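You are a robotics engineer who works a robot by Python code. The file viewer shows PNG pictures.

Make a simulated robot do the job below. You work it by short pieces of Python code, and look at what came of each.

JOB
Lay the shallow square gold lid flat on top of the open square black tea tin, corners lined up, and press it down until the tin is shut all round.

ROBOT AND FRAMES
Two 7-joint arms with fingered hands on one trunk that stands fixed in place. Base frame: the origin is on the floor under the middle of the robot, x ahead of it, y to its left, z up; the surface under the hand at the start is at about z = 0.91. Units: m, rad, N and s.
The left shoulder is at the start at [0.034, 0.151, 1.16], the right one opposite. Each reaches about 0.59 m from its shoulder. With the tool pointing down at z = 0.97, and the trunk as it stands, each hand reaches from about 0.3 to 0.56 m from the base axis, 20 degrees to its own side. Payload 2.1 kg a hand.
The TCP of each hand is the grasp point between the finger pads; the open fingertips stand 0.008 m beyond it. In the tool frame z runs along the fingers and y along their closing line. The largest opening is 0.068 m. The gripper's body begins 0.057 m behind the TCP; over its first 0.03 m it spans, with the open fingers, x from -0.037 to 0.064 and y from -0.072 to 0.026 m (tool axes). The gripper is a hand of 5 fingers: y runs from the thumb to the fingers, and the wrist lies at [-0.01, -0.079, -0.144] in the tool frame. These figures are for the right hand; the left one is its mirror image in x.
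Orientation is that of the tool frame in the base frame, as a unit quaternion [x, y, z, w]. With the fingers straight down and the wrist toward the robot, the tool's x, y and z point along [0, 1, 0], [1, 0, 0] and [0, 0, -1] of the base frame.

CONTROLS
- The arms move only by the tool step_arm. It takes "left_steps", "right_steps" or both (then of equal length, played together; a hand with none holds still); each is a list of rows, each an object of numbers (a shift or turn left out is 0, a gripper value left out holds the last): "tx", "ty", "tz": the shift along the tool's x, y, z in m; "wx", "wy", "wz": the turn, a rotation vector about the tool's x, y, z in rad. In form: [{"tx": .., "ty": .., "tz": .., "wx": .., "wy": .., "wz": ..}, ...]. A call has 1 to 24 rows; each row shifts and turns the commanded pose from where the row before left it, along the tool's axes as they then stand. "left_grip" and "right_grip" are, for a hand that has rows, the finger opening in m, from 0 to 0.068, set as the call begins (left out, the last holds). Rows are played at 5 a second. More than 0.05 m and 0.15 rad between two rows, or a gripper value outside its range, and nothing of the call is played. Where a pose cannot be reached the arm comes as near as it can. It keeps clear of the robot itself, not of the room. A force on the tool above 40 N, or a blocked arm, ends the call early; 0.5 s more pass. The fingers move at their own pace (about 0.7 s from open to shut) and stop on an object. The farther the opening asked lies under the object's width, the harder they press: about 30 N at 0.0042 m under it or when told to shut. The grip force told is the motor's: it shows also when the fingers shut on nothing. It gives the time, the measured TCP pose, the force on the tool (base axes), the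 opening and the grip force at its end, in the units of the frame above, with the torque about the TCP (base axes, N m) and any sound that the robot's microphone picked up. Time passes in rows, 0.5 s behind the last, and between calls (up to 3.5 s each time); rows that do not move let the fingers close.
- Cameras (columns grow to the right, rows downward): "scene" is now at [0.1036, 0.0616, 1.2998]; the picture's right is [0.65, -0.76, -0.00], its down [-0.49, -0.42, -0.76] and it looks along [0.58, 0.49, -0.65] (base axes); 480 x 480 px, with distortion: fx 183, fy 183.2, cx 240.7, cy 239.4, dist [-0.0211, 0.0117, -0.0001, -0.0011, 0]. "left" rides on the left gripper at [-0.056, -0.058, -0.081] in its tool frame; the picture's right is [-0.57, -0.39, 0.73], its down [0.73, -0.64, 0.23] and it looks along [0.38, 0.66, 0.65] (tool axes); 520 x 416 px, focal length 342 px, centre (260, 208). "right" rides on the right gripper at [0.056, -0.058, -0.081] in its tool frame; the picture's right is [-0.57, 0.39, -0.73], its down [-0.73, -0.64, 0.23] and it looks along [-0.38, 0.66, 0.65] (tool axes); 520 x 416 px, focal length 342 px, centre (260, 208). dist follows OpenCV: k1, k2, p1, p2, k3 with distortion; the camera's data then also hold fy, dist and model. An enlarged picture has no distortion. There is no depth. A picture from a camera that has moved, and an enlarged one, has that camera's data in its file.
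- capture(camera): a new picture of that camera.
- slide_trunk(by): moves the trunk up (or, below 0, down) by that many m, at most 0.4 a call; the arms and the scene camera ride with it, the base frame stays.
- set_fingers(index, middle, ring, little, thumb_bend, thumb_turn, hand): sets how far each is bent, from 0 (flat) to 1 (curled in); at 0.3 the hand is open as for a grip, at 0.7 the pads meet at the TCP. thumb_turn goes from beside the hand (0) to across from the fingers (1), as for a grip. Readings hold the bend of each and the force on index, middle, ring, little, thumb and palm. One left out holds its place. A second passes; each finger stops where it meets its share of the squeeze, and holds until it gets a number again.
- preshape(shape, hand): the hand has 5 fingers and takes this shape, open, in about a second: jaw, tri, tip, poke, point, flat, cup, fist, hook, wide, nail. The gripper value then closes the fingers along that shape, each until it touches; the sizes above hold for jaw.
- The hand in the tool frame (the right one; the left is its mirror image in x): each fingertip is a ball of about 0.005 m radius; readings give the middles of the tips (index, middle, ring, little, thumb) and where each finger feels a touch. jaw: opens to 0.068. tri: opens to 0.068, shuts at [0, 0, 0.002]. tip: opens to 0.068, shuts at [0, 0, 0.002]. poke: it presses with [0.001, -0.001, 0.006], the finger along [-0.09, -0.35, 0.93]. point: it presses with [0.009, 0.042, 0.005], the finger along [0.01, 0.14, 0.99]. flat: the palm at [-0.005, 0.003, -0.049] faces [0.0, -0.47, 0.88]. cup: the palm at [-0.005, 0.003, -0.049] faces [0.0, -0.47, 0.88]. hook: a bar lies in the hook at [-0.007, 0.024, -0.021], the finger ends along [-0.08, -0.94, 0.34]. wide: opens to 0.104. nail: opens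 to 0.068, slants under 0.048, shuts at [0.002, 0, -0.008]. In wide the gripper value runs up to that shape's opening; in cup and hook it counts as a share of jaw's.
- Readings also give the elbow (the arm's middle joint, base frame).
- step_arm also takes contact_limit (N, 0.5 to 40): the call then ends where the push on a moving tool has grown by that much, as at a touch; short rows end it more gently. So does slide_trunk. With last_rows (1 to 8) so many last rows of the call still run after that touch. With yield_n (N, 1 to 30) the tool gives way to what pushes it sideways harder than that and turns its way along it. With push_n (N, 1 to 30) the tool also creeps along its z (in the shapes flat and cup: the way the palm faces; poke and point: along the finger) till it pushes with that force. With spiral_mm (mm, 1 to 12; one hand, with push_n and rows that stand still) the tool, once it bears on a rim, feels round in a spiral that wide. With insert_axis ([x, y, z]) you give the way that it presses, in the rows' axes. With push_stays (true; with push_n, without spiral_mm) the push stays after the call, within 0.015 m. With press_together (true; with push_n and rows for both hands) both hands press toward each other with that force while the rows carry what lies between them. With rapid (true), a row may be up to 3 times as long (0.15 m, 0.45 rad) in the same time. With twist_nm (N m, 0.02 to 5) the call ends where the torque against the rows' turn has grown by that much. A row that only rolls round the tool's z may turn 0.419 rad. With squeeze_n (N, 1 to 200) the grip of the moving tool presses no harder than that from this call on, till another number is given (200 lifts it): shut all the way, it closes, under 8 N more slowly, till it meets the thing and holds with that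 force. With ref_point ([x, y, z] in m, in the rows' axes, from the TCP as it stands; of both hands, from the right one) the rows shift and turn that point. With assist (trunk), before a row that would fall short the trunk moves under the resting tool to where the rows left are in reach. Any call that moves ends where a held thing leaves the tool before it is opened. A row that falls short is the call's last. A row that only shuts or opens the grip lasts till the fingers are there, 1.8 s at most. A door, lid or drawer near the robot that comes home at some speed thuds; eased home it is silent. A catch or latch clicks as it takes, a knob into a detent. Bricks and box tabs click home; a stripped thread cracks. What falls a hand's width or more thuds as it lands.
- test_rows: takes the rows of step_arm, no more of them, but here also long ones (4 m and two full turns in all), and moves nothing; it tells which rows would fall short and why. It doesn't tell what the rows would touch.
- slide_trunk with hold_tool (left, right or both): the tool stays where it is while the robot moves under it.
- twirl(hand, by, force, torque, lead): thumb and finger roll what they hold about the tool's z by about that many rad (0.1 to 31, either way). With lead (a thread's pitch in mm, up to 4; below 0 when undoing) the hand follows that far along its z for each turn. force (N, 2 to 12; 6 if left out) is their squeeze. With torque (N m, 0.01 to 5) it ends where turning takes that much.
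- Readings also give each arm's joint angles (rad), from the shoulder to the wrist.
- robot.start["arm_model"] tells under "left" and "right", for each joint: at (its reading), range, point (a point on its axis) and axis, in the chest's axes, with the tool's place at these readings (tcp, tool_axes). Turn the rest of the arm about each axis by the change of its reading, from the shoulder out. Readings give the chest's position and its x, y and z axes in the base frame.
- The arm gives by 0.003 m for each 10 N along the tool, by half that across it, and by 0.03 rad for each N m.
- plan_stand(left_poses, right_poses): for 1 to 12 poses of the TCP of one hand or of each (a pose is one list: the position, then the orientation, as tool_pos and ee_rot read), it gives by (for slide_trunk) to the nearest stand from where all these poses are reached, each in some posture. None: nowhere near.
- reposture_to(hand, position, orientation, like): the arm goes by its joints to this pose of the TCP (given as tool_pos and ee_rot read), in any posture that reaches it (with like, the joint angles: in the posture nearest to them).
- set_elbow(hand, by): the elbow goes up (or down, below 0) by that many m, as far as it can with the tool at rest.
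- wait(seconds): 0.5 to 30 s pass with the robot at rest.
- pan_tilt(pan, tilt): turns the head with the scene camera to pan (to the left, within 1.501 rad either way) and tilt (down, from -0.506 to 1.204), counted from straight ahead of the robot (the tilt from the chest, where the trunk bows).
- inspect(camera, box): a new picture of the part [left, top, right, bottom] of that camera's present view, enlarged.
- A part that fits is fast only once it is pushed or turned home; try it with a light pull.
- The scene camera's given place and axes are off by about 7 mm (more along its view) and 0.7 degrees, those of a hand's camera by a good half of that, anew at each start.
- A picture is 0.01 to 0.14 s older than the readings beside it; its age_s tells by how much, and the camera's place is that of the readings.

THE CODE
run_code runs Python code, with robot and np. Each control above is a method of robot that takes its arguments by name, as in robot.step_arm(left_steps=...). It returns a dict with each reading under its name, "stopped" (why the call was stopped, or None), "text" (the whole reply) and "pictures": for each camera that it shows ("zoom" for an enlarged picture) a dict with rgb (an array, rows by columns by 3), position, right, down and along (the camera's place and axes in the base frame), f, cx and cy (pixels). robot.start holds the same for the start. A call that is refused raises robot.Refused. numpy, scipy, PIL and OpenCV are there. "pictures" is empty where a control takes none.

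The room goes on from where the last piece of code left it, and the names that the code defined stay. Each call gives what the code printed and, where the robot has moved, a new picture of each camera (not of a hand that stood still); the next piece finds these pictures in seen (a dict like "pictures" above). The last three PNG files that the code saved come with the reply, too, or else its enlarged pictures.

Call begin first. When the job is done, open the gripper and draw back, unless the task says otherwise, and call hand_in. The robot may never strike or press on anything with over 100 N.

Request:
begin()

```text
The code runs in /workdir/runs/start0.
clock: 0.0
left_tool_pos: [0.2414, 0.3003, 1.185]
left_ee_rot: [0.707, 0.707, -0.001, 0.0]
left_wrist_force: [0.4, 0.1, 1.0]
left_torque: [0.0, -0.02, 0.0]
left_width: 0.0679
left_gripper_force: 0.1
left_shape: jaw
left_bend: [0.3, 0.3, 0.3, 0.3, 0.3, 0.97]
left_finger forces: [0.1, 0.0, 0.0, 0.1, 0.0, 0.1]
left_fingertips: [[-0.0042, 0.0384, 0.0021], [0.0071, 0.0393, 0.003], [0.018, 0.0388, 0.0003], [0.0287, 0.0373, -0.0125], [-0.0001, -0.039, 0.0007]]
left_joint angles: [-0.021, 1.527, 1.038, 2.047, 1.684, -1.857, 0.457]
left_elbow: [0.048, 0.3701, 1.1705]
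right_tool_pos: [0.3957, 0.0033, 1.2035]
right_ee_rot: [0.706, 0.708, 0.0, -0.001]
right_wrist_force: [-0.1, -0.2, -0.2]
right_torque: [0.0, 0.02, -0.01]
right_width: 0.0677
right_gripper_force: 0.2
right_shape: jaw
right_bend: [0.3, 0.3, 0.3, 0.3, 0.3, 0.97]
right_finger forces: [0.0, 0.1, 0.0, 0.0, 0.1, 0.0]
right_fingertips: [[0.0046, 0.0379, 0.0018], [-0.0071, 0.0384, 0.0026], [-0.0183, 0.0385, -0.0008], [-0.0286, 0.0372, -0.0118], [-0.0009, -0.039, 0.0014]]
right_joint angles: [2.039, 0.195, -1.264, 1.304, -1.873, 1.749, -2.098]
right_elbow: [0.2319, -0.1656, 1.2544]
trunk travel left (down, up): [-0.4, 0.504]
chest position: [0.0184, 0.001, 1.1601]
chest axes: [[0.9978, 0.0003, -0.0666], [-0.0004, 1.0, -0.0019], [0.0666, 0.0019, 0.9978]]
head pan, tilt: [0.705, 0.7]
at 0 s; pictures: scene, right, left
```

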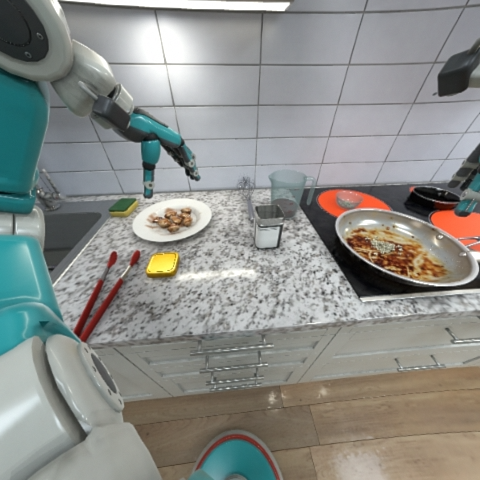

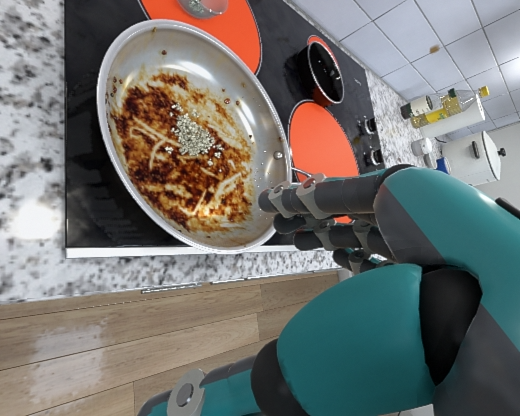

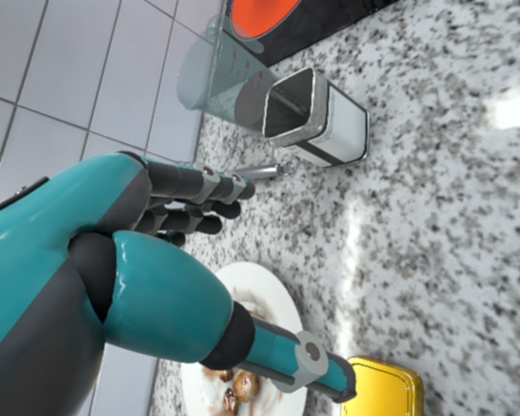

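```python
import numpy as np, cv2
from PIL import Image
print(robot.start.keys())
for k,v in robot.start['pictures'].items():
    print(k,{a:b for a,b in v.items() if a!='rgb'})
r1=robot.inspect(camera='scene',box=[130,225,210,305])
r2=robot.inspect(camera='scene',box=[228,185,308,265])
r3=robot.inspect(camera='left',box=[240,40,400,200])
for r in (r1,r2,r3):
    print({a:b for a,b in r['pictures']['zoom'].items() if a!='rgb'}, r['pictures']['zoom']['rgb'].shape)
print(robot.start['arm_model'])
```

```text
dict_keys(['stopped', 'text', 'clock', 'left_tool_pos', 'left_ee_rot', 'left_wrist_force', 'left_torque', 'left_width', 'left_gripper_force', 'left_shape', 'left_bend', 'left_finger forces', 'left_fingertips', 'left_joint angles', 'left_elbow', 'right_tool_pos', 'right_ee_rot', 'right_wrist_force', 'right_torque', 'right_width', 'right_gripper_force', 'right_shape', 'right_bend', 'right_finger forces', 'right_fingertips', 'right_joint angles', 'right_elbow', 'trunk travel left (down, up)', 'chest position', 'chest axes', 'head pan, tilt', 'pictures', 'arm_model'])
scene {'position': array([0.1036, 0.0616, 1.2998]), 'right': array([ 0.6483, -0.7614, -0.0008]), 'down': array([-0.4927, -0.4187, -0.7628]), 'along': array([ 0.5805,  0.4949, -0.6466]), 'f': 183.0, 'cx': 240.7, 'cy': 239.4, 'fy': 183.2, 'dist': array([-0.0211,  0.0117, -0.0001, -0.0011,  0.    ]), 'model': 'radial', 'age_s': 0.051}
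right {'position': array([0.3367, 0.0599, 1.2843]), 'right': array([ 0.3868, -0.566 ,  0.728 ]), 'down': array([-0.6408, -0.7327, -0.2291]), 'along': array([ 0.663 , -0.3779, -0.6461]), 'f': 342.3, 'cx': 260.0, 'cy': 208.0, 'age_s': 0.05}
left {'position': array([0.1838, 0.2452, 1.2653]), 'right': array([-0.3881, -0.5665, -0.727 ]), 'down': array([-0.6402,  0.7332, -0.2295]), 'along': array([ 0.663 ,  0.3763, -0.6472]), 'f': 342.3, 'cx': 260.0, 'cy': 208.0, 'age_s': 0.038}
{'position': array([0.1036, 0.0616, 1.2998]), 'right': array([ 0.6483, -0.7614, -0.0008]), 'down': array([-0.4927, -0.4187, -0.7628]), 'along': array([ 0.5805,  0.4949, -0.6466]), 'f': 1089.6, 'cx': 662.5, 'cy': 86.6, 'age_s': 0.051} (480, 480, 3)
{'position': array([0.1036, 0.0616, 1.2998]), 'right': array([ 0.6483, -0.7614, -0.0008]), 'down': array([-0.4927, -0.4187, -0.7628]), 'along': array([ 0.5805,  0.4949, -0.6466]), 'f': 1092.9, 'cx': 75.8, 'cy': 326.5, 'age_s': 0.051} (480, 480, 3)
{'position': array([0.1838, 0.2452, 1.2653]), 'right': array([-0.3881, -0.5665, -0.727 ]), 'down': array([-0.6402,  0.7332, -0.2295]), 'along': array([ 0.663 ,  0.3763, -0.6472]), 'f': 890.0, 'cx': 104.0, 'cy': 436.8, 'age_s': 0.038} (416, 520, 3)
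{'left': {'at': [-0.02094, 1.52646, 1.03882, 2.04657, 1.68354, -1.85773, 0.4564], 'range': [[-1.15192, 2.96706], [-0.40143, 2.56563], [-2.56563, 2.56563], [0.03491, 2.51327], [-2.86234, 2.86234], [-2.00713, 2.00713], [-3.00197, 3.00197]], 'point': [[0.0158, 0.0895, 0.0002], [0.0158, 0.1486, 0.0003], [0.0158, 0.2141, -0.0024], [0.0289, 0.3678, 0.0127], [0.0649, 0.3633, 0.0717], [0.1286, 0.305, 0.1782], [0.1646, 0.3051, 0.1367]], 'axis': [[0.0001, -1.0, -0.0019], [0.9999, 0.0002, -0.0173], [0.0009, -0.9991, 0.0425], [0.8529, -0.0214, -0.5216], [-0.4645, 0.4251, -0.7769], [-0.3329, -0.8967, -0.2916], [-0.6557, -0.0022, 0.7551]], 'slides': [False, False, False, False, False, False, False], 'tcp': [0.2176, 0.2955, 0.0402], 'tool_axes': [[0.0001, 1.0, 0.003], [0.9976, -0.0003, 0.0692], [0.0692, 0.003, -0.9976]]}, 'right': {'at': [2.0382, 0.19548, -1.26362, 1.30446, -1.87326, 1.74812, -2.09719], 'range': [[-1.15192, 2.96706], [-0.40143, 2.56563], [-2.56563, 2.56563], [0.03491, 2.51327], [-2.86234, 2.86234], [-2.00713, 2.00713], [-3.00197, 3.00197]], 'point': [[0.0159, -0.0939, -0.0001], [0.0159, -0.1531, -0.0002], [0.0732, -0.1659, 0.0289], [0.2075, -0.172, 0.1059], [0.2453, -0.1281, 0.1441], [0.2805, -0.0116, 0.2071], [0.3165, -0.0114, 0.1656]], 'axis': [[0.0001, -1.0, -0.0019], [0.4537, 0.0018, -0.8912], [0.8742, -0.195, 0.4447], [-0.4848, -0.2983, 0.8222], [0.2568, 0.8501, 0.4598], [-0.6538, 0.5032, -0.5651], [0.6553, 0.0031, -0.7554]], 'slides': [False, False, False, False, False, False, False], 'tcp': [0.3694, -0.0012, 0.0691], 'tool_axes': [[-0.0014, 1.0, 0.0029], [0.9976, 0.0012, 0.0688], [0.0688, 0.003, -0.9976]]}}
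at 0 s; pictures: 002_zoom.png, 003_zoom.png, 004_zoom.png
```

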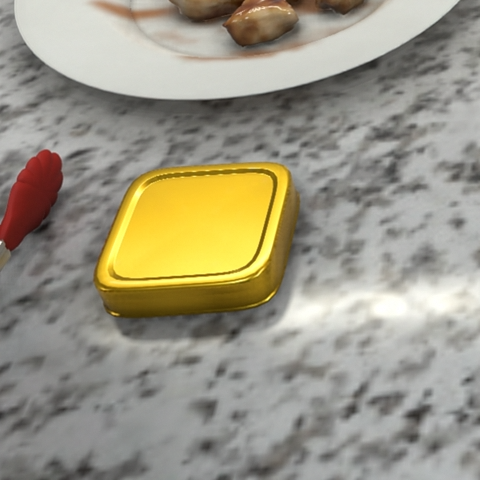

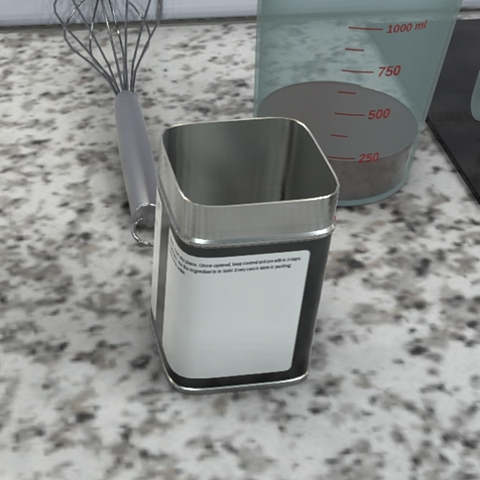

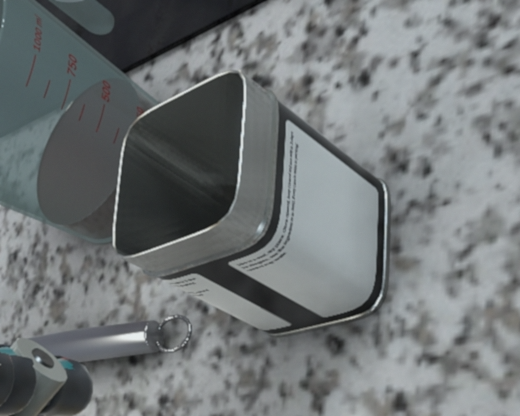

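```python
from scipy.spatial.transform import Rotation as Rot
def ray(p,u,v):
    if 'dist' in p and p.get('dist') is not None and np.any(p['dist']):
        K=np.array([[p['f'],0,p['cx']],[0,p.get('fy',p['f']),p['cy']],[0,0,1.]])
        xy=cv2.undistortPoints(np.array([[[u,v]]],float),K,np.array(p['dist']))[0,0]
        x,y=xy
    else:
        x=(u-p['cx'])/p['f']; y=(v-p['cy'])/p.get('fy',p['f'])
    d=np.array(p['right'])*x+np.array(p['down'])*y+np.array(p['along'])
    return np.array(p['position']),d/np.linalg.norm(d)
def onz(p,u,v,z):
    o,d=ray(p,u,v); return o+d*(z-o[2])/d[2]
def proj(p,P):
    P=np.atleast_2d(P)-np.array(p['position'])
    x=P@np.array(p['right']);y=P@np.array(p['down']);z=P@np.array(p['along'])
    if 'dist' in p and p.get('dist') is not None and np.any(p['dist']):
        K=np.array([[p['f'],0,p['cx']],[0,p.get('fy',p['f']),p['cy']],[0,0,1.]])
        return cv2.projectPoints(np.c_[x,y,z],np.zeros(3),np.zeros(3),K,np.array(p['dist']))[0][:,0]
    return np.c_[p['f']*x/z+p['cx'],p.get('fy',p['f'])*y/z+p['cy']]
def tri(obs):
    A=np.zeros((3,3));b=np.zeros(3)
    for p,u,v in obs:
        o,d=ray(p,u,v);M=np.eye(3)-np.outer(d,d);A+=M;b+=M@o
    X=np.linalg.solve(A,b)
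    return X,[np.linalg.norm(np.cross(X-ray(*o)[0],ray(*o)[1])) for o in obs]
z1=r1['pictures']['zoom'];z2=r2['pictures']['zoom'];z3=r3['pictures']['zoom']
np.set_printoptions(precision=4,suppress=True)
print('lid top')
for uv in [(135,168),(295,160),(270,282),(88,290)]:
    print(onz(z1,*uv,0.925))
print('lid bottom', onz(z1,105,318,0.91),onz(z1,275,305,0.91))
print('tin bottom', onz(z2,170,392,0.91),onz(z2,310,382,0.91))
print('tin bottom L', onz(z3,385,315,0.91),onz(z3,388,180,0.91))
print(tri([(z2,185,201),(z3,232,213)]))
print(tri([(z2,334,190),(z3,240,73)]))
print(tri([(z2,166,129),(z3,118,253)]))
print(tri([(z2,296,120),(z3,128,130)]))
```

```text
lid top
[0.2261 0.5052 0.925 ]
[0.2801 0.4503 0.925 ]
[0.2274 0.3938 0.925 ]
[0.1733 0.4505 0.925 ]
lid bottom [0.1731 0.4453 0.91  ] [0.2261 0.3941 0.91  ]
tin bottom [0.4452 0.2891 0.91  ] [0.4985 0.2381 0.91  ]
tin bottom L [0.4478 0.286  0.91  ] [0.5002 0.2382 0.91  ]
(array([0.4351, 0.2816, 1.0369]), [np.float64(0.000968402090015859), np.float64(0.0009684020900156943)])
(array([0.4925, 0.2416, 1.0292]), [np.float64(0.0007372566099328886), np.float64(0.0007372566099330839)])
(array([0.4815, 0.3268, 1.0343]), [np.float64(0.00033945176762261147), np.float64(0.00033945176762255656)])
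(array([0.538 , 0.289 , 1.0276]), [np.float64(0.0005829254236592132), np.float64(0.00058292542365924)])
at 0 s; pictures: none, as the robot has not moved
```

```python
S={'last':robot.start}
def upd(r):
    S['last']=r; return r
def pose(h='left',r=None):
    r=r or S['last']
    return np.array(r[h+'_tool_pos']),Rot.from_quat(r[h+'_ee_rot'])
def Rdown(yaw_deg):
    a=np.radians(yaw_deg)
    y=np.array([np.cos(a),np.sin(a),0]);z=np.array([0,0,-1.]);x=np.cross(y,z)
    return Rot.from_matrix(np.c_[x,y,z])
def rows_to(p1,R1,h='left',step=0.03,astep=0.1,start=None,n=None):
    p0,R0=start or pose(h)
    p1=np.array(p1,float)
    dv=(R0.inv()*R1).as_rotvec()
    n=n or int(max(1,np.ceil(np.linalg.norm(p1-p0)/step),np.ceil(np.linalg.norm(dv)/astep)))
    rows=[];R=R0
    for i in range(n):
        t=R.inv().apply((p1-p0)/n);w=dv/n
        rows.append(dict(tx=float(t[0]),ty=float(t[1]),tz=float(t[2]),wx=float(w[0]),wy=float(w[1]),wz=float(w[2])))
        R=R*Rot.from_rotvec(w)
    return rows
def show(r,h='left'):
    p,R=pose(h,r)
    M=R.as_matrix()
    print(h,'pos',p,'yaw %.2f'%np.degrees(np.arctan2(M[1,1],M[0,1])),'z',M[:,2],'F',r[h+'_wrist_force'],'T',r[h+'_torque'],'w',r[h+'_width'],'gf',r[h+'_gripper_force'],'stopped',r['stopped'])
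def go(p1,R1,h='left',step=0.03,astep=0.1,**kw):
    rows=rows_to(p1,R1,h,step,astep)
    for i in range(0,len(rows),24):
        r=upd(robot.step_arm(**{h+'_steps':rows[i:i+24]},**kw))
        if r['stopped']: break
    show(r,h); return r
q=Rdown(45).as_quat()
print(Rdown(0).as_quat())
for P in ([0.227,0.45,0.92],[0.227,0.45,1.08],[0.487,0.285,1.03],[0.487,0.285,1.09]):
    print(P, robot.plan_stand(left_poses=[list(P)+list(q)])['text'])
    print(robot.test_rows(left_steps=rows_to(P,Rdown(45),n=8))['text'])
```

```text
[0.7071 0.7071 0.     0.    ]
[0.227, 0.45, 0.92] by: 0.0
every row is in reach
left fingertips at the last pose, as now bent (base frame): [[0.256, 0.473, 0.919], [0.249, 0.482, 0.918], [0.242, 0.489, 0.921], [0.233, 0.495, 0.933], [0.199, 0.422, 0.919]]
[0.227, 0.45, 1.08] by: 0.0
every row is in reach
left fingertips at the last pose, as now bent (base frame): [[0.256, 0.473, 1.079], [0.249, 0.481, 1.078], [0.241, 0.489, 1.081], [0.233, 0.495, 1.093], [0.199, 0.421, 1.079]]
[0.487, 0.285, 1.03] by: 0.0
every row is in reach
left fingertips at the last pose, as now bent (base frame): [[0.516, 0.308, 1.028], [0.509, 0.316, 1.027], [0.501, 0.324, 1.03], [0.493, 0.33, 1.042], [0.459, 0.256, 1.029]]
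[0.487, 0.285, 1.09] by: None
every row is in reach
left fingertips at the last pose, as now bent (base frame): [[0.516, 0.308, 1.088], [0.509, 0.316, 1.087], [0.501, 0.324, 1.09], [0.493, 0.329, 1.102], [0.459, 0.256, 1.089]]
at 0 s; pictures: scene
```

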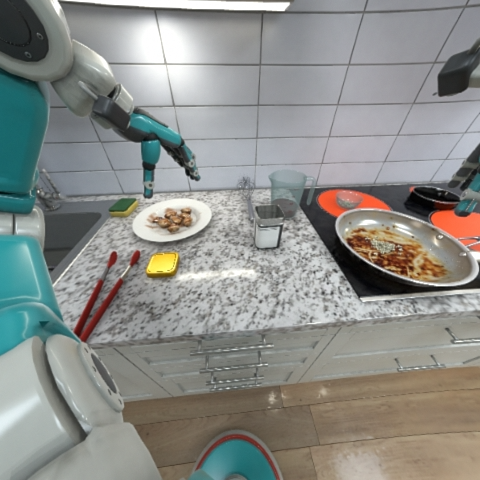

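```python
views=[]
def snap(cam='left',name=None):
    r=robot.capture(camera=cam); p=r['pictures'][cam]
    p['pose']=pose(cam) if cam!='scene' else None
    views.append((cam,p)); return p
def zoom(cam,box):
    r=robot.inspect(camera=cam,box=[int(round(b)) for b in box]); p=r['pictures']['zoom']
    p['pose']=pose(cam) if cam!='scene' else None
    return p
def zoom_at(cam,P,half=60,ref=None):
    ref=ref or robot.capture(camera=cam)['pictures'][cam]
    u,v=proj(ref,P)[0]
    H,W=ref['rgb'].shape[:2]
    hw=half*W/H
    u=np.clip(u,hw,W-hw);v=np.clip(v,half,H-half)
    return zoom(cam,[u-hw,v-half,u+hw,v+half])
z3['pose']=pose('left')
snap('left')
r=go([0.38,0.25,1.16],Rdown(0))
p=snap('left'); zt1=zoom_at('left',[0.487,0.285,0.99],90,p)
```

```text
left pos [0.3791 0.2483 1.1606] yaw -0.00 z [-0.0014 -0.0014 -1.    ] F [0.2, -0.4, -0.3] T [0.04, 0.06, -0.01] w 0.0679 gf 0.2 stopped None
at 2 s; pictures: scene, left, 017_zoom.png
```

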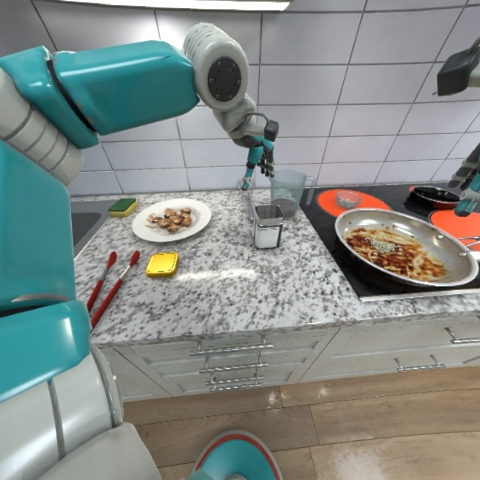

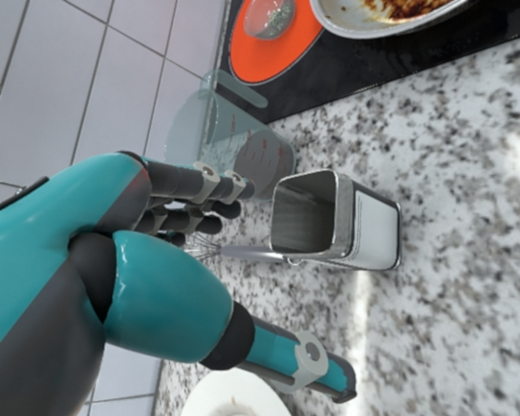

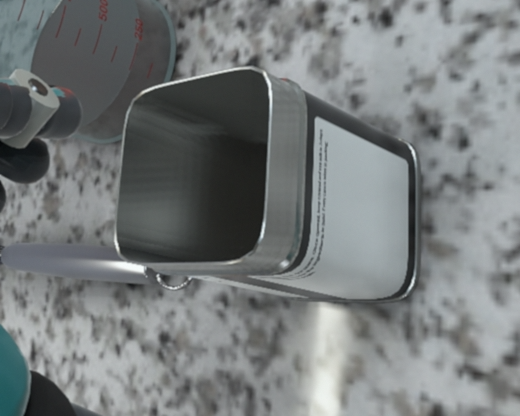

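```python
P=[0.465,0.255,1.10]
print(robot.test_rows(left_steps=rows_to(P,Rdown(45)))['text'])
r=go(P,Rdown(45)); print(r['left_joint angles'], r['chest position'])
p=snap('left'); zt2=zoom_at('left',[0.487,0.285,1.01],110,p)
```

```text
every row is in reach
left fingertips at the last pose, as now bent (base frame): [[0.495, 0.279, 1.098], [0.488, 0.288, 1.097], [0.48, 0.295, 1.1], [0.472, 0.301, 1.113], [0.438, 0.228, 1.098]]
left pos [0.4662 0.2557 1.1014] yaw 45.33 z [-0.0011  0.0026 -1.    ] F [0.8, -1.2, -0.1] T [0.02, -0.02, -0.02] w 0.0679 gf 0.1 stopped None
[-0.895, 2.56, 0.805, 1.178, 1.56, -1.213, 1.304] [0.0195, 0.0018, 1.1633]
at 4 s; pictures: scene, left, 022_zoom.png
```

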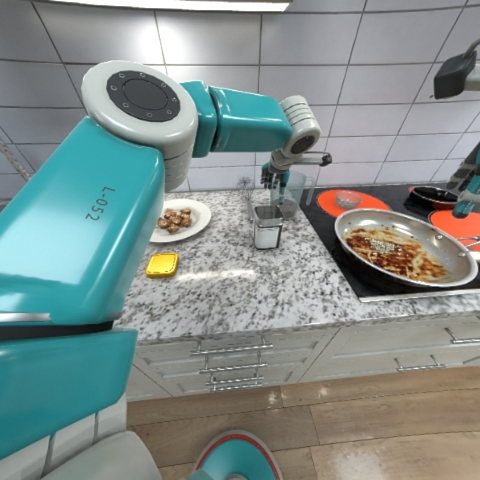

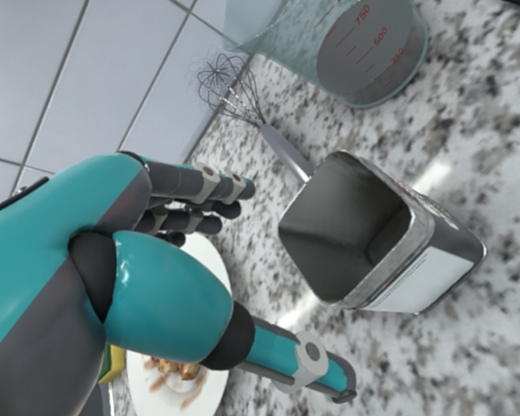

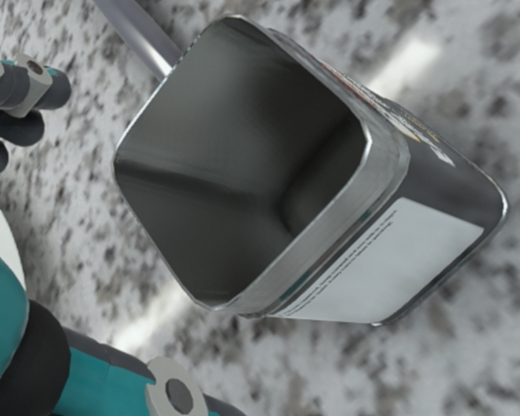

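```python
r=go([0.43,0.30,1.11],Rdown(10))
p=snap('left'); zt3=zoom_at('left',[0.487,0.285,1.01],110,p)
r=go([0.30,0.36,1.10],Rdown(45))
p=snap('left')
r=go([0.22,0.42,1.04],Rdown(45)); print(r['left_joint angles'], r['chest position'])
p=snap('left'); zl1=zoom_at('left',[0.227,0.45,0.92],80,p)
```

```text
left pos [0.4289 0.2986 1.1088] yaw 9.49 z [ 0.0015 -0.0013 -1.    ] F [0.0, 0.1, 0.7] T [-0.02, 0.03, 0.02] w 0.0679 gf 0.0 stopped None
left pos [0.2989 0.3594 1.1007] yaw 45.33 z [ 0.0063 -0.0004 -1.    ] F [-0.4, -0.6, -0.2] T [-0.05, 0.01, -0.03] w 0.0679 gf 0.1 stopped None
left pos [0.222  0.4217 1.0383] yaw 44.61 z [-0.0029  0.0034 -1.    ] F [-0.4, 0.3, 0.5] T [-0.02, 0.0, -0.01] w 0.0679 gf 0.0 stopped None
[-0.422, 0.96, 1.093, 2.108, 0.853, -1.731, 0.571] [0.0181, 0.0019, 1.1641]
at 9 s; pictures: scene, left, 026_zoom.png, 031_zoom.png
```

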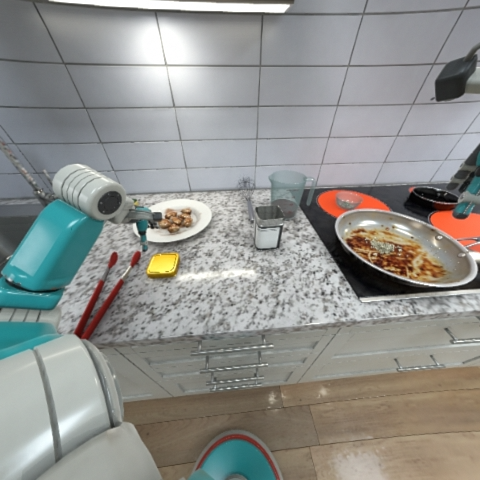

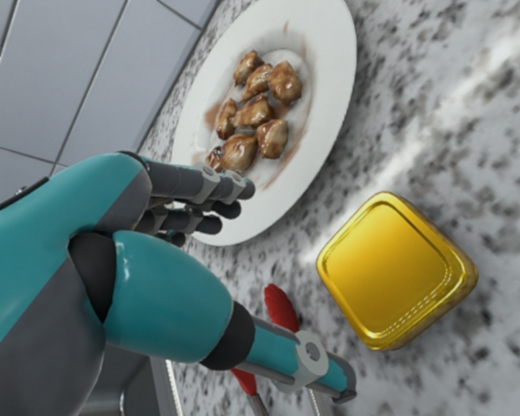

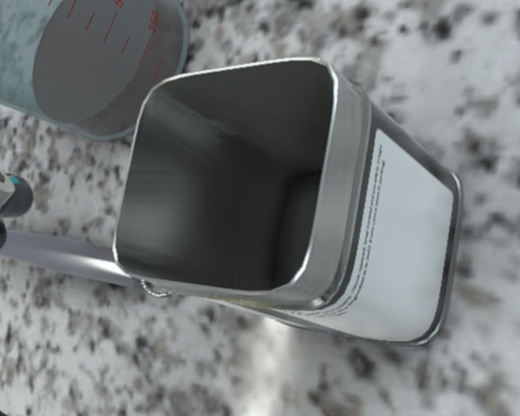

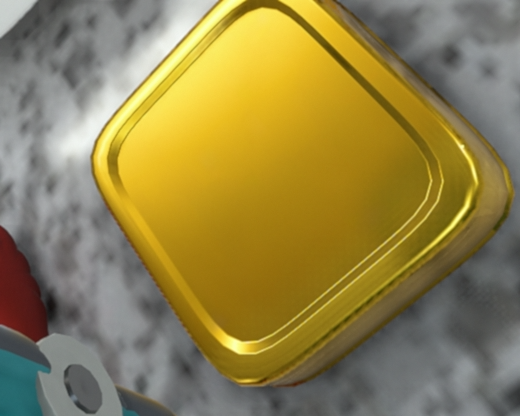

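```python
zl1=zoom_at('left',[0.227,0.45,0.92],105,p)
r=go([0.20,0.43,1.02],Rdown(5))
p=snap('left'); zl2=zoom_at('left',[0.227,0.45,0.92],105,p)
r=go([0.245,0.40,1.0],Rdown(70))
p=snap('left'); zl3=zoom_at('left',[0.227,0.45,0.92],115,p)
```

```text
left pos [0.199  0.4294 1.0219] yaw 5.11 z [-0.0057 -0.0003 -1.    ] F [-0.3, 0.6, 0.3] T [-0.01, 0.0, -0.02] w 0.0679 gf 0.0 stopped None
left pos [0.2456 0.4011 0.9989] yaw 70.55 z [ 0.0066  0.0029 -1.    ] F [0.4, -0.2, 0.2] T [-0.02, -0.01, 0.01] w 0.0679 gf 0.1 stopped None
at 14 s; pictures: scene, left, 033_zoom.png, 036_zoom.png, 039_zoom.png
```

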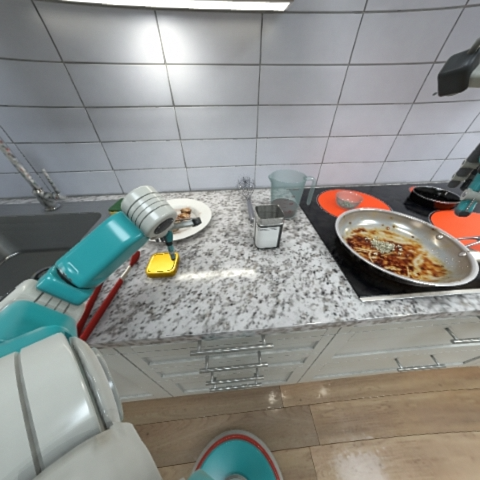

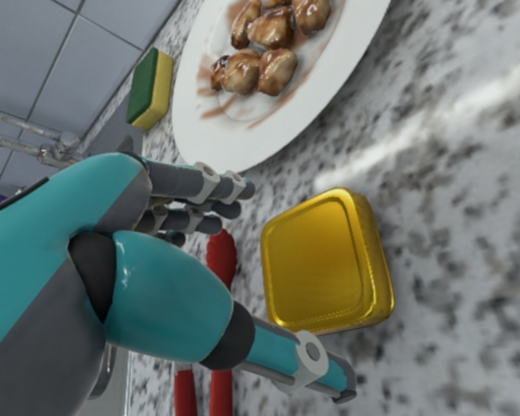

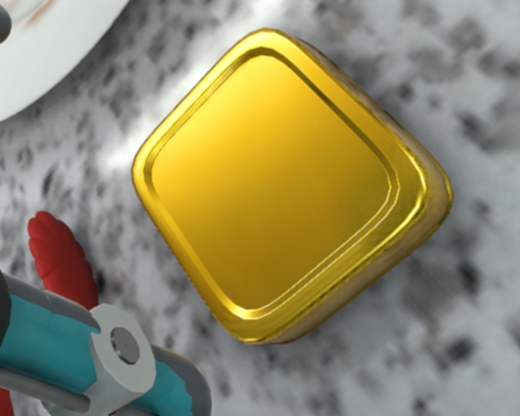

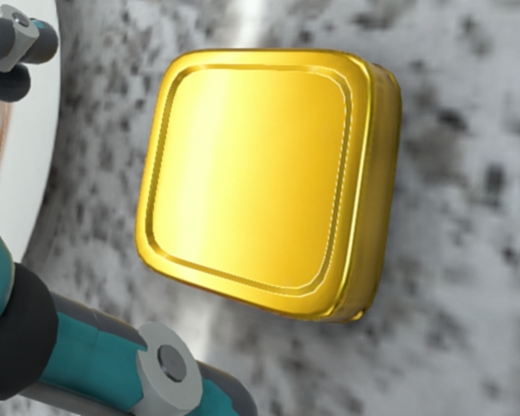

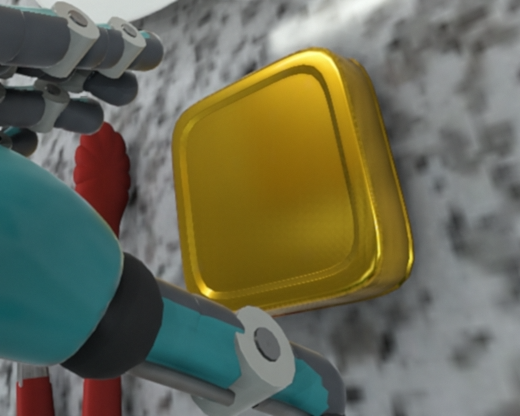

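```python
from scipy.optimize import least_squares
LV=[p for c,p in views if c=='left']
print(len(LV))
X0,X1,Y0,Y1,res=0.05,0.75,0.05,0.65,0.0007
gx,gy=np.meshgrid(np.arange(X0,X1,res),np.arange(Y0,Y1,res))
def rect(p,z=0.91,mask=None):
    P=np.c_[gx.ravel(),gy.ravel(),np.full(gx.size,z)]
    dep=(P-p['position'])@p['along']
    uv=proj(p,P).astype(np.float32)
    uv[dep<0.02]=-100
    mu=uv[:,0].reshape(gx.shape);mv=uv[:,1].reshape(gx.shape)
    im=cv2.remap(p['rgb'],mu,mv,cv2.INTER_LINEAR)
    m=np.full(p['rgb'].shape[:2],255,np.uint8) if mask is None else mask
    return im,cv2.remap(m,mu,mv,cv2.INTER_NEAREST)
hm=np.full((416,520),255,np.uint8)
cv2.fillPoly(hm,[np.array([[0,170],[125,145],[260,165],[260,225],[230,260],[260,305],[365,350],[365,416],[0,416]])],0)
RV=[rect(p,mask=hm) for p in LV]
sift=cv2.SIFT_create(contrastThreshold=0.02)
kd=[sift.detectAndCompute(cv2.cvtColor(im,cv2.COLOR_RGB2GRAY),cv2.erode(m,np.ones((9,9),np.uint8))) for im,m in RV]
M=[]
bf=cv2.BFMatcher()
for i in range(len(LV)):
    for j in range(i+1,len(LV)):
        ms=bf.knnMatch(kd[i][1],kd[j][1],k=2)
        a=[];b=[]
        for m,n in ms:
            if m.distance<0.75*n.distance:
                pa=np.array(kd[i][0][m.queryIdx].pt);pb=np.array(kd[j][0][m.trainIdx].pt)
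                if np.linalg.norm(pa-pb)*res<0.02: a.append(pa);b.append(pb)
        if len(a)<12: continue
        a=np.array(a);b=np.array(b)
        H,inl=cv2.findHomography(a,b,cv2.RANSAC,1.5)
        inl=inl.ravel()>0
        if inl.sum()<12: continue
        A=np.c_[X0+a[inl,0]*res,Y0+a[inl,1]*res,np.full(inl.sum(),0.91)];B=np.c_[X0+b[inl,0]*res,Y0+b[inl,1]*res,np.full(inl.sum(),0.91)]
        M.append((i,j,proj(LV[i],A),proj(LV[j],B)))
        print(i,j,inl.sum(),(B-A).mean(0)[:2])
for p in LV:
    t,R=p['pose']; print(R.inv().apply(p['position']-t),R.inv().apply(p['along']),R.inv().apply(p['right']))
Image.fromarray(np.hstack([RV[0][0][::-1],RV[5][0][::-1]])).save('rect.png')
```

```text
8
0 1 489 [ 0.0012 -0.0001]
0 2 123 [0.0006 0.006 ]
0 3 188 [-0.0001  0.0018]
0 4 247 [-0.0023  0.0034]
0 5 91 [-0.0036  0.0034]
0 6 310 [-0.0022  0.0003]
0 7 80 [-0.0043  0.0045]
1 2 149 [-0.0002  0.0059]
1 3 279 [-0.0009  0.002 ]
1 4 116 [-0.0034  0.0039]
1 6 69 [-0.0035  0.0006]
2 3 180 [-0.0009 -0.0041]
2 4 95 [-0.0034 -0.003 ]
2 6 72 [-0.0029 -0.0067]
3 4 166 [-0.0025  0.0017]
3 6 112 [-0.0024 -0.0018]
4 5 77 [-0.0016  0.0002]
4 6 382 [ 0.0001 -0.0033]
4 7 90 [-0.0024  0.0013]
5 6 118 [ 0.0018 -0.0031]
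5 7 110 [-0.001  0.001]
6 7 87 [-0.0028  0.0041]
[-0.0552 -0.0577 -0.0801] [0.3772 0.6639 0.6457] [-0.5655 -0.3871  0.7283]
[-0.0558 -0.058  -0.0802] [0.3758 0.6631 0.6472] [-0.567  -0.3879  0.7267]
[-0.0556 -0.0577 -0.0812] [0.3747 0.6634 0.6477] [-0.5651 -0.3905  0.7268]
[-0.0552 -0.0585 -0.0809] [0.3783 0.663  0.6461] [-0.5669 -0.3858  0.7279]
[-0.0547 -0.0578 -0.08  ] [0.3758 0.6626 0.6478] [-0.5678 -0.3877  0.7261]
[-0.0543 -0.0574 -0.0814] [0.3784 0.6623 0.6467] [-0.5675 -0.3859  0.7274]
[-0.0539 -0.0579 -0.0805] [0.3763 0.6649 0.6453] [-0.5663 -0.3862  0.7282]
[-0.0549 -0.058  -0.0819] [0.3765 0.6645 0.6455] [-0.5647 -0.3878  0.7285]
at 14 s; pictures: rect.png
```

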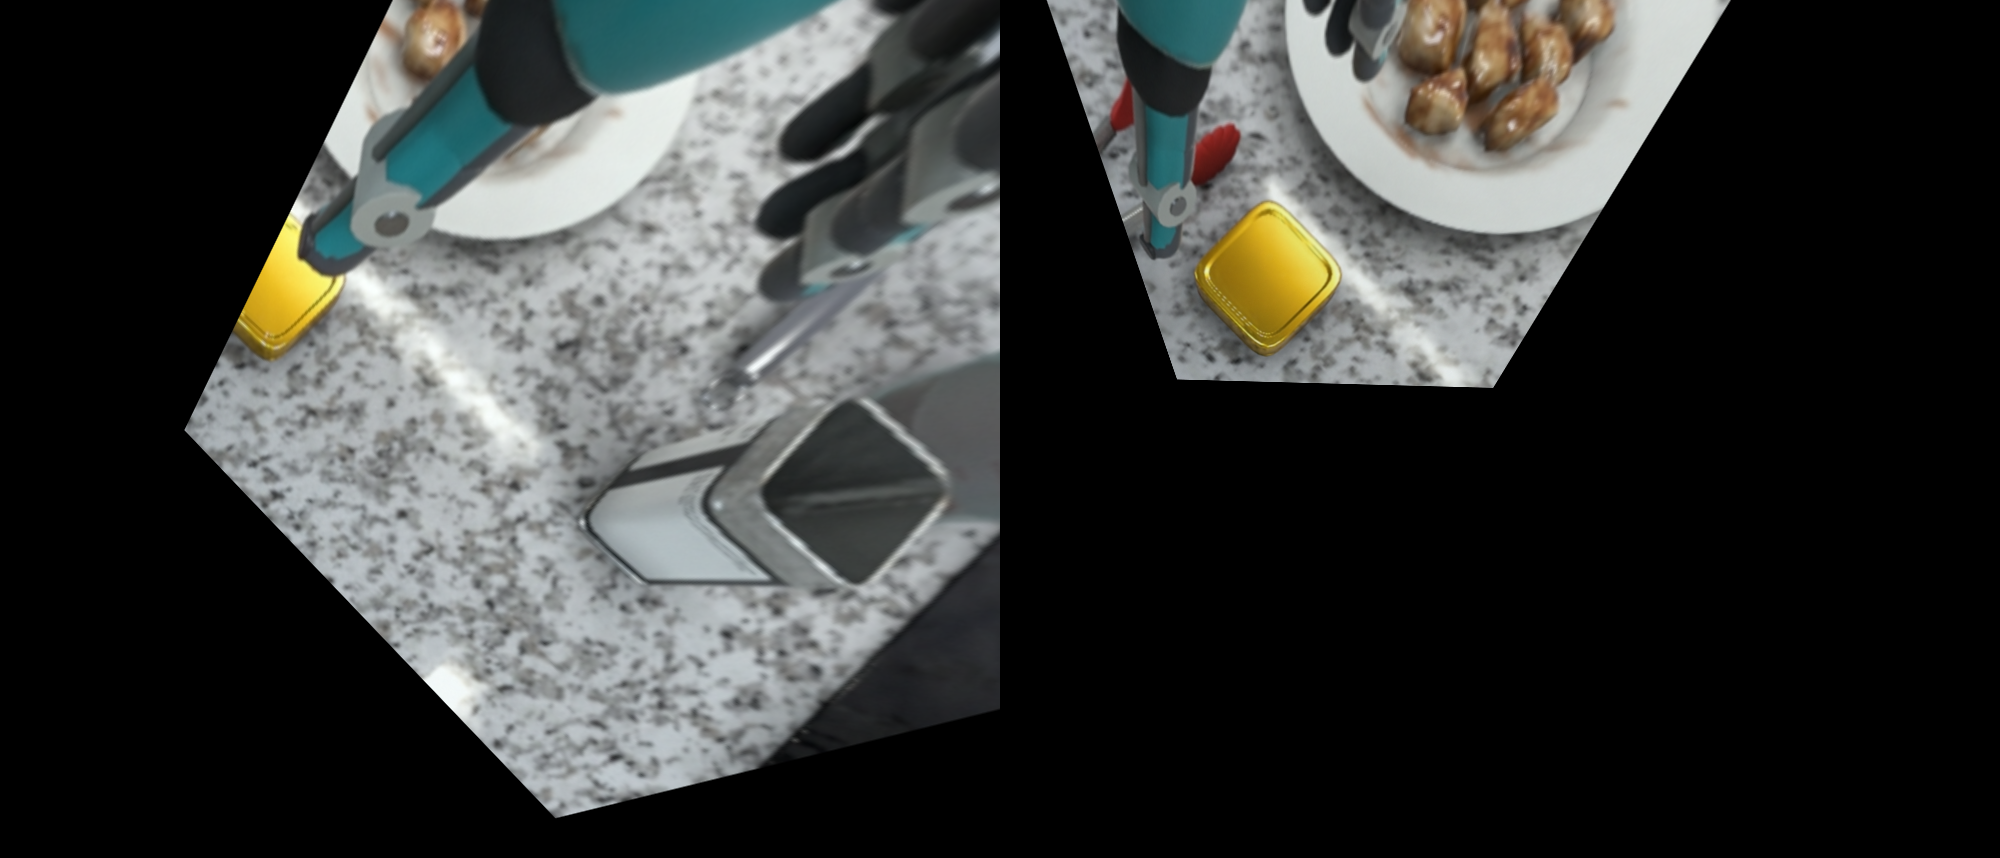

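```python
def camR(p):
    return Rot.from_matrix(np.c_[p['right'],p['down'],p['along']])
def corr(p,c):
    R=camR(p); q=dict(p)
    q['position']=np.array(p['position'])+R.apply(c[:3])
    Mx=(R*Rot.from_rotvec(c[3:6])).as_matrix()
    q['right'],q['down'],q['along']=Mx[:,0],Mx[:,1],Mx[:,2]
    return q
def onzs(p,uv,z):
    d=np.outer((uv[:,0]-p['cx'])/p['f'],p['right'])+np.outer((uv[:,1]-p['cy'])/p['f'],p['down'])+p['along']
    return p['position']+d*((z-p['position'][2])/d[:,2])[:,None]
Ms=[(i,j,a[::max(1,len(a)//80)],b[::max(1,len(a)//80)]) for i,j,a,b in M]
def resid(x,per=False):
    Q=[corr(p,x[:6]) for p in LV]
    out=[]
    if per:
        Q=[corr(q,x[7+6*k:13+6*k]) for k,q in enumerate(Q)]
    for i,j,a,b in Ms:
        out.append((proj(Q[j],onzs(Q[i],a,x[6]))-b).ravel())
    out.append(x[:3]/0.004*0.5);out.append(x[3:6]/0.007*0.5)
    if per:
        e=x[7:].reshape(-1,6); out.append((e[:,:3]/0.0004).ravel()*1.0); out.append((e[:,3:]/0.001).ravel()*1.0)
    return np.concatenate(out)
x0=np.r_[np.zeros(6),0.91]
print(np.sqrt(np.mean(resid(x0)**2)))
s=least_squares(resid,x0,loss='soft_l1',x_scale=0.001);print(s.x,np.sqrt(np.mean(s.fun**2)),np.median(abs(s.fun)))
s2=least_squares(resid,np.r_[s.x,np.zeros(6*len(LV))],loss='soft_l1',x_scale=0.001,kwargs=dict(per=True));print(s2.x[:7],np.sqrt(np.mean(s2.fun**2)),np.median(abs(s2.fun)));print(s2.x[7:].reshape(-1,6)*1000)
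```

```text
4.1835592095936756
[-0.0148 -0.0029 -0.0189 -0.0068 -0.0022 -0.0062  0.9319] 0.9181042603896271 0.6369965063520837
[ 0.0025  0.0029 -0.0032 -0.0043 -0.0002 -0.005   0.9074] 0.2675260031196076 0.11135468338447652
[[ 0.0025 -0.0793 -0.0288 -0.3433 -0.1387 -0.593 ]
 [-0.2393  0.1973 -0.4334 -0.5922 -1.1029 -0.0327]
 [ 1.3483  0.5688  0.0568 -0.856   0.1153  0.105 ]
 [-0.1084 -0.2155  0.8307  0.7891 -0.1258 -0.2793]
 [-0.4583 -0.1104  0.1155  0.5133  0.1067  1.2194]
 [ 0.0081 -0.1232  0.1329  1.621   0.2739  0.567 ]
 [ 0.0874 -0.063  -0.4251 -1.8576  0.2991 -1.6527]
 [ 0.1467  0.0572 -0.0475  0.4577  0.2377  0.2816]]
at 14 s; pictures: none, as the robot has not moved
```

```python
CAL=s2.x[:6].copy(); ZP=s2.x[6]; PER=s2.x[7:].reshape(-1,6)
def cc(p,k=None):
    q=corr(p,CAL)
    return q if k is None else corr(q,PER[k])
def rsq(a,r,n=10,m=6,b=None):
    b=b or a
    pts=[];nr=[]
    for k in range(4):
        c,s_=np.cos(k*np.pi/2),np.sin(k*np.pi/2);Rk=np.array([[c,-s_],[s_,c]])
        aa,bb=(a,b) if k%2==0 else (b,a)
        for t in np.linspace(-(bb-r),bb-r,n,endpoint=False):
            pts.append(Rk@[aa,t]);nr.append(Rk@[1,0])
        for t in np.linspace(0,np.pi/2,m,endpoint=False):
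            pts.append(Rk@[aa-r+r*np.cos(t),bb-r+r*np.sin(t)]);nr.append(Rk@[np.cos(t),np.sin(t)])
    return np.array(pts),np.array(nr)
def ring(x,y,z,yaw,a,r,**k):
    p,_=rsq(a,r,**k);c,s_=np.cos(yaw),np.sin(yaw)
    p=p@np.array([[c,s_],[-s_,c]])
    return np.c_[p+[x,y],np.full(len(p),z)]
def overlay(p,rings,scale=2,cols=[(255,0,0),(0,255,0),(0,128,255),(255,0,255)]):
    im=cv2.resize(p['rgb'],None,fx=scale,fy=scale,interpolation=cv2.INTER_CUBIC).copy()
    for k,R_ in enumerate(rings):
        uv=(proj(p,R_)+0.5)*scale-0.5
        for u in uv: cv2.circle(im,(int(round(u[0]*16)),int(round(u[1]*16))),20,cols[k%len(cols)],-1,cv2.LINE_AA,4)
    return im
TV=[cc(z3,0),cc(zt1,1),cc(zt2,2),cc(zt3,3)]
# hand-picked rim points
picks=[[(170,101),(200,86),(243,120),(240,170),(200,236),(160,249),(117,200),(120,170),(236,72),(114,245)],
       [(180,82),(220,73),(270,120),(268,190),(200,263),(160,263),(118,200),(122,150),(262,70),(120,252),(258,250)],
       [(160,85),(135,120),(290,52),(330,85),(330,205),(280,256),(160,262),(135,218),(230,15),(368,140),(114,165),(210,307)],
       [(220,68),(280,60),(330,130),(318,215),(230,290),(170,282),(119,210),(131,145),(328,65),(116,258),(295,280)]]
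def sdf(xy,x,y,yaw,a,r):
    c,s_=np.cos(yaw),np.sin(yaw)
    q=np.abs((xy-[x,y])@np.array([[c,-s_],[s_,c]]))-(a-r)
    return np.linalg.norm(np.maximum(q,0),axis=1)+np.minimum(q.max(1),0)-r
def rt(x):
    return np.concatenate([sdf(onzs(p,np.array(u,float),x[2])[:,:2],x[0],x[1],x[3],x[4],x[5]) for p,u in zip(TV,picks)])*1000
st=least_squares(rt,[0.487,0.285,1.03,np.radians(47),0.037,0.012],loss='soft_l1',x_scale=0.001)
print(st.x,np.degrees(st.x[3]),st.fun.std())
TIN=st.x.copy()
ims=[overlay(p,[ring(*TIN),ring(TIN[0],TIN[1],ZP+0.001,TIN[3],TIN[4]+0.0015,TIN[5]+0.0015)]) for p in TV]
Image.fromarray(np.vstack([np.hstack(ims[:2]),np.hstack(ims[2:])])).save('tin.png')
```

```text
[0.4974 0.2887 1.0188 0.8412 0.0365 0.0147] 48.200012760989864 0.5516717398427595
at 14 s; pictures: none, as the robot has not moved
```

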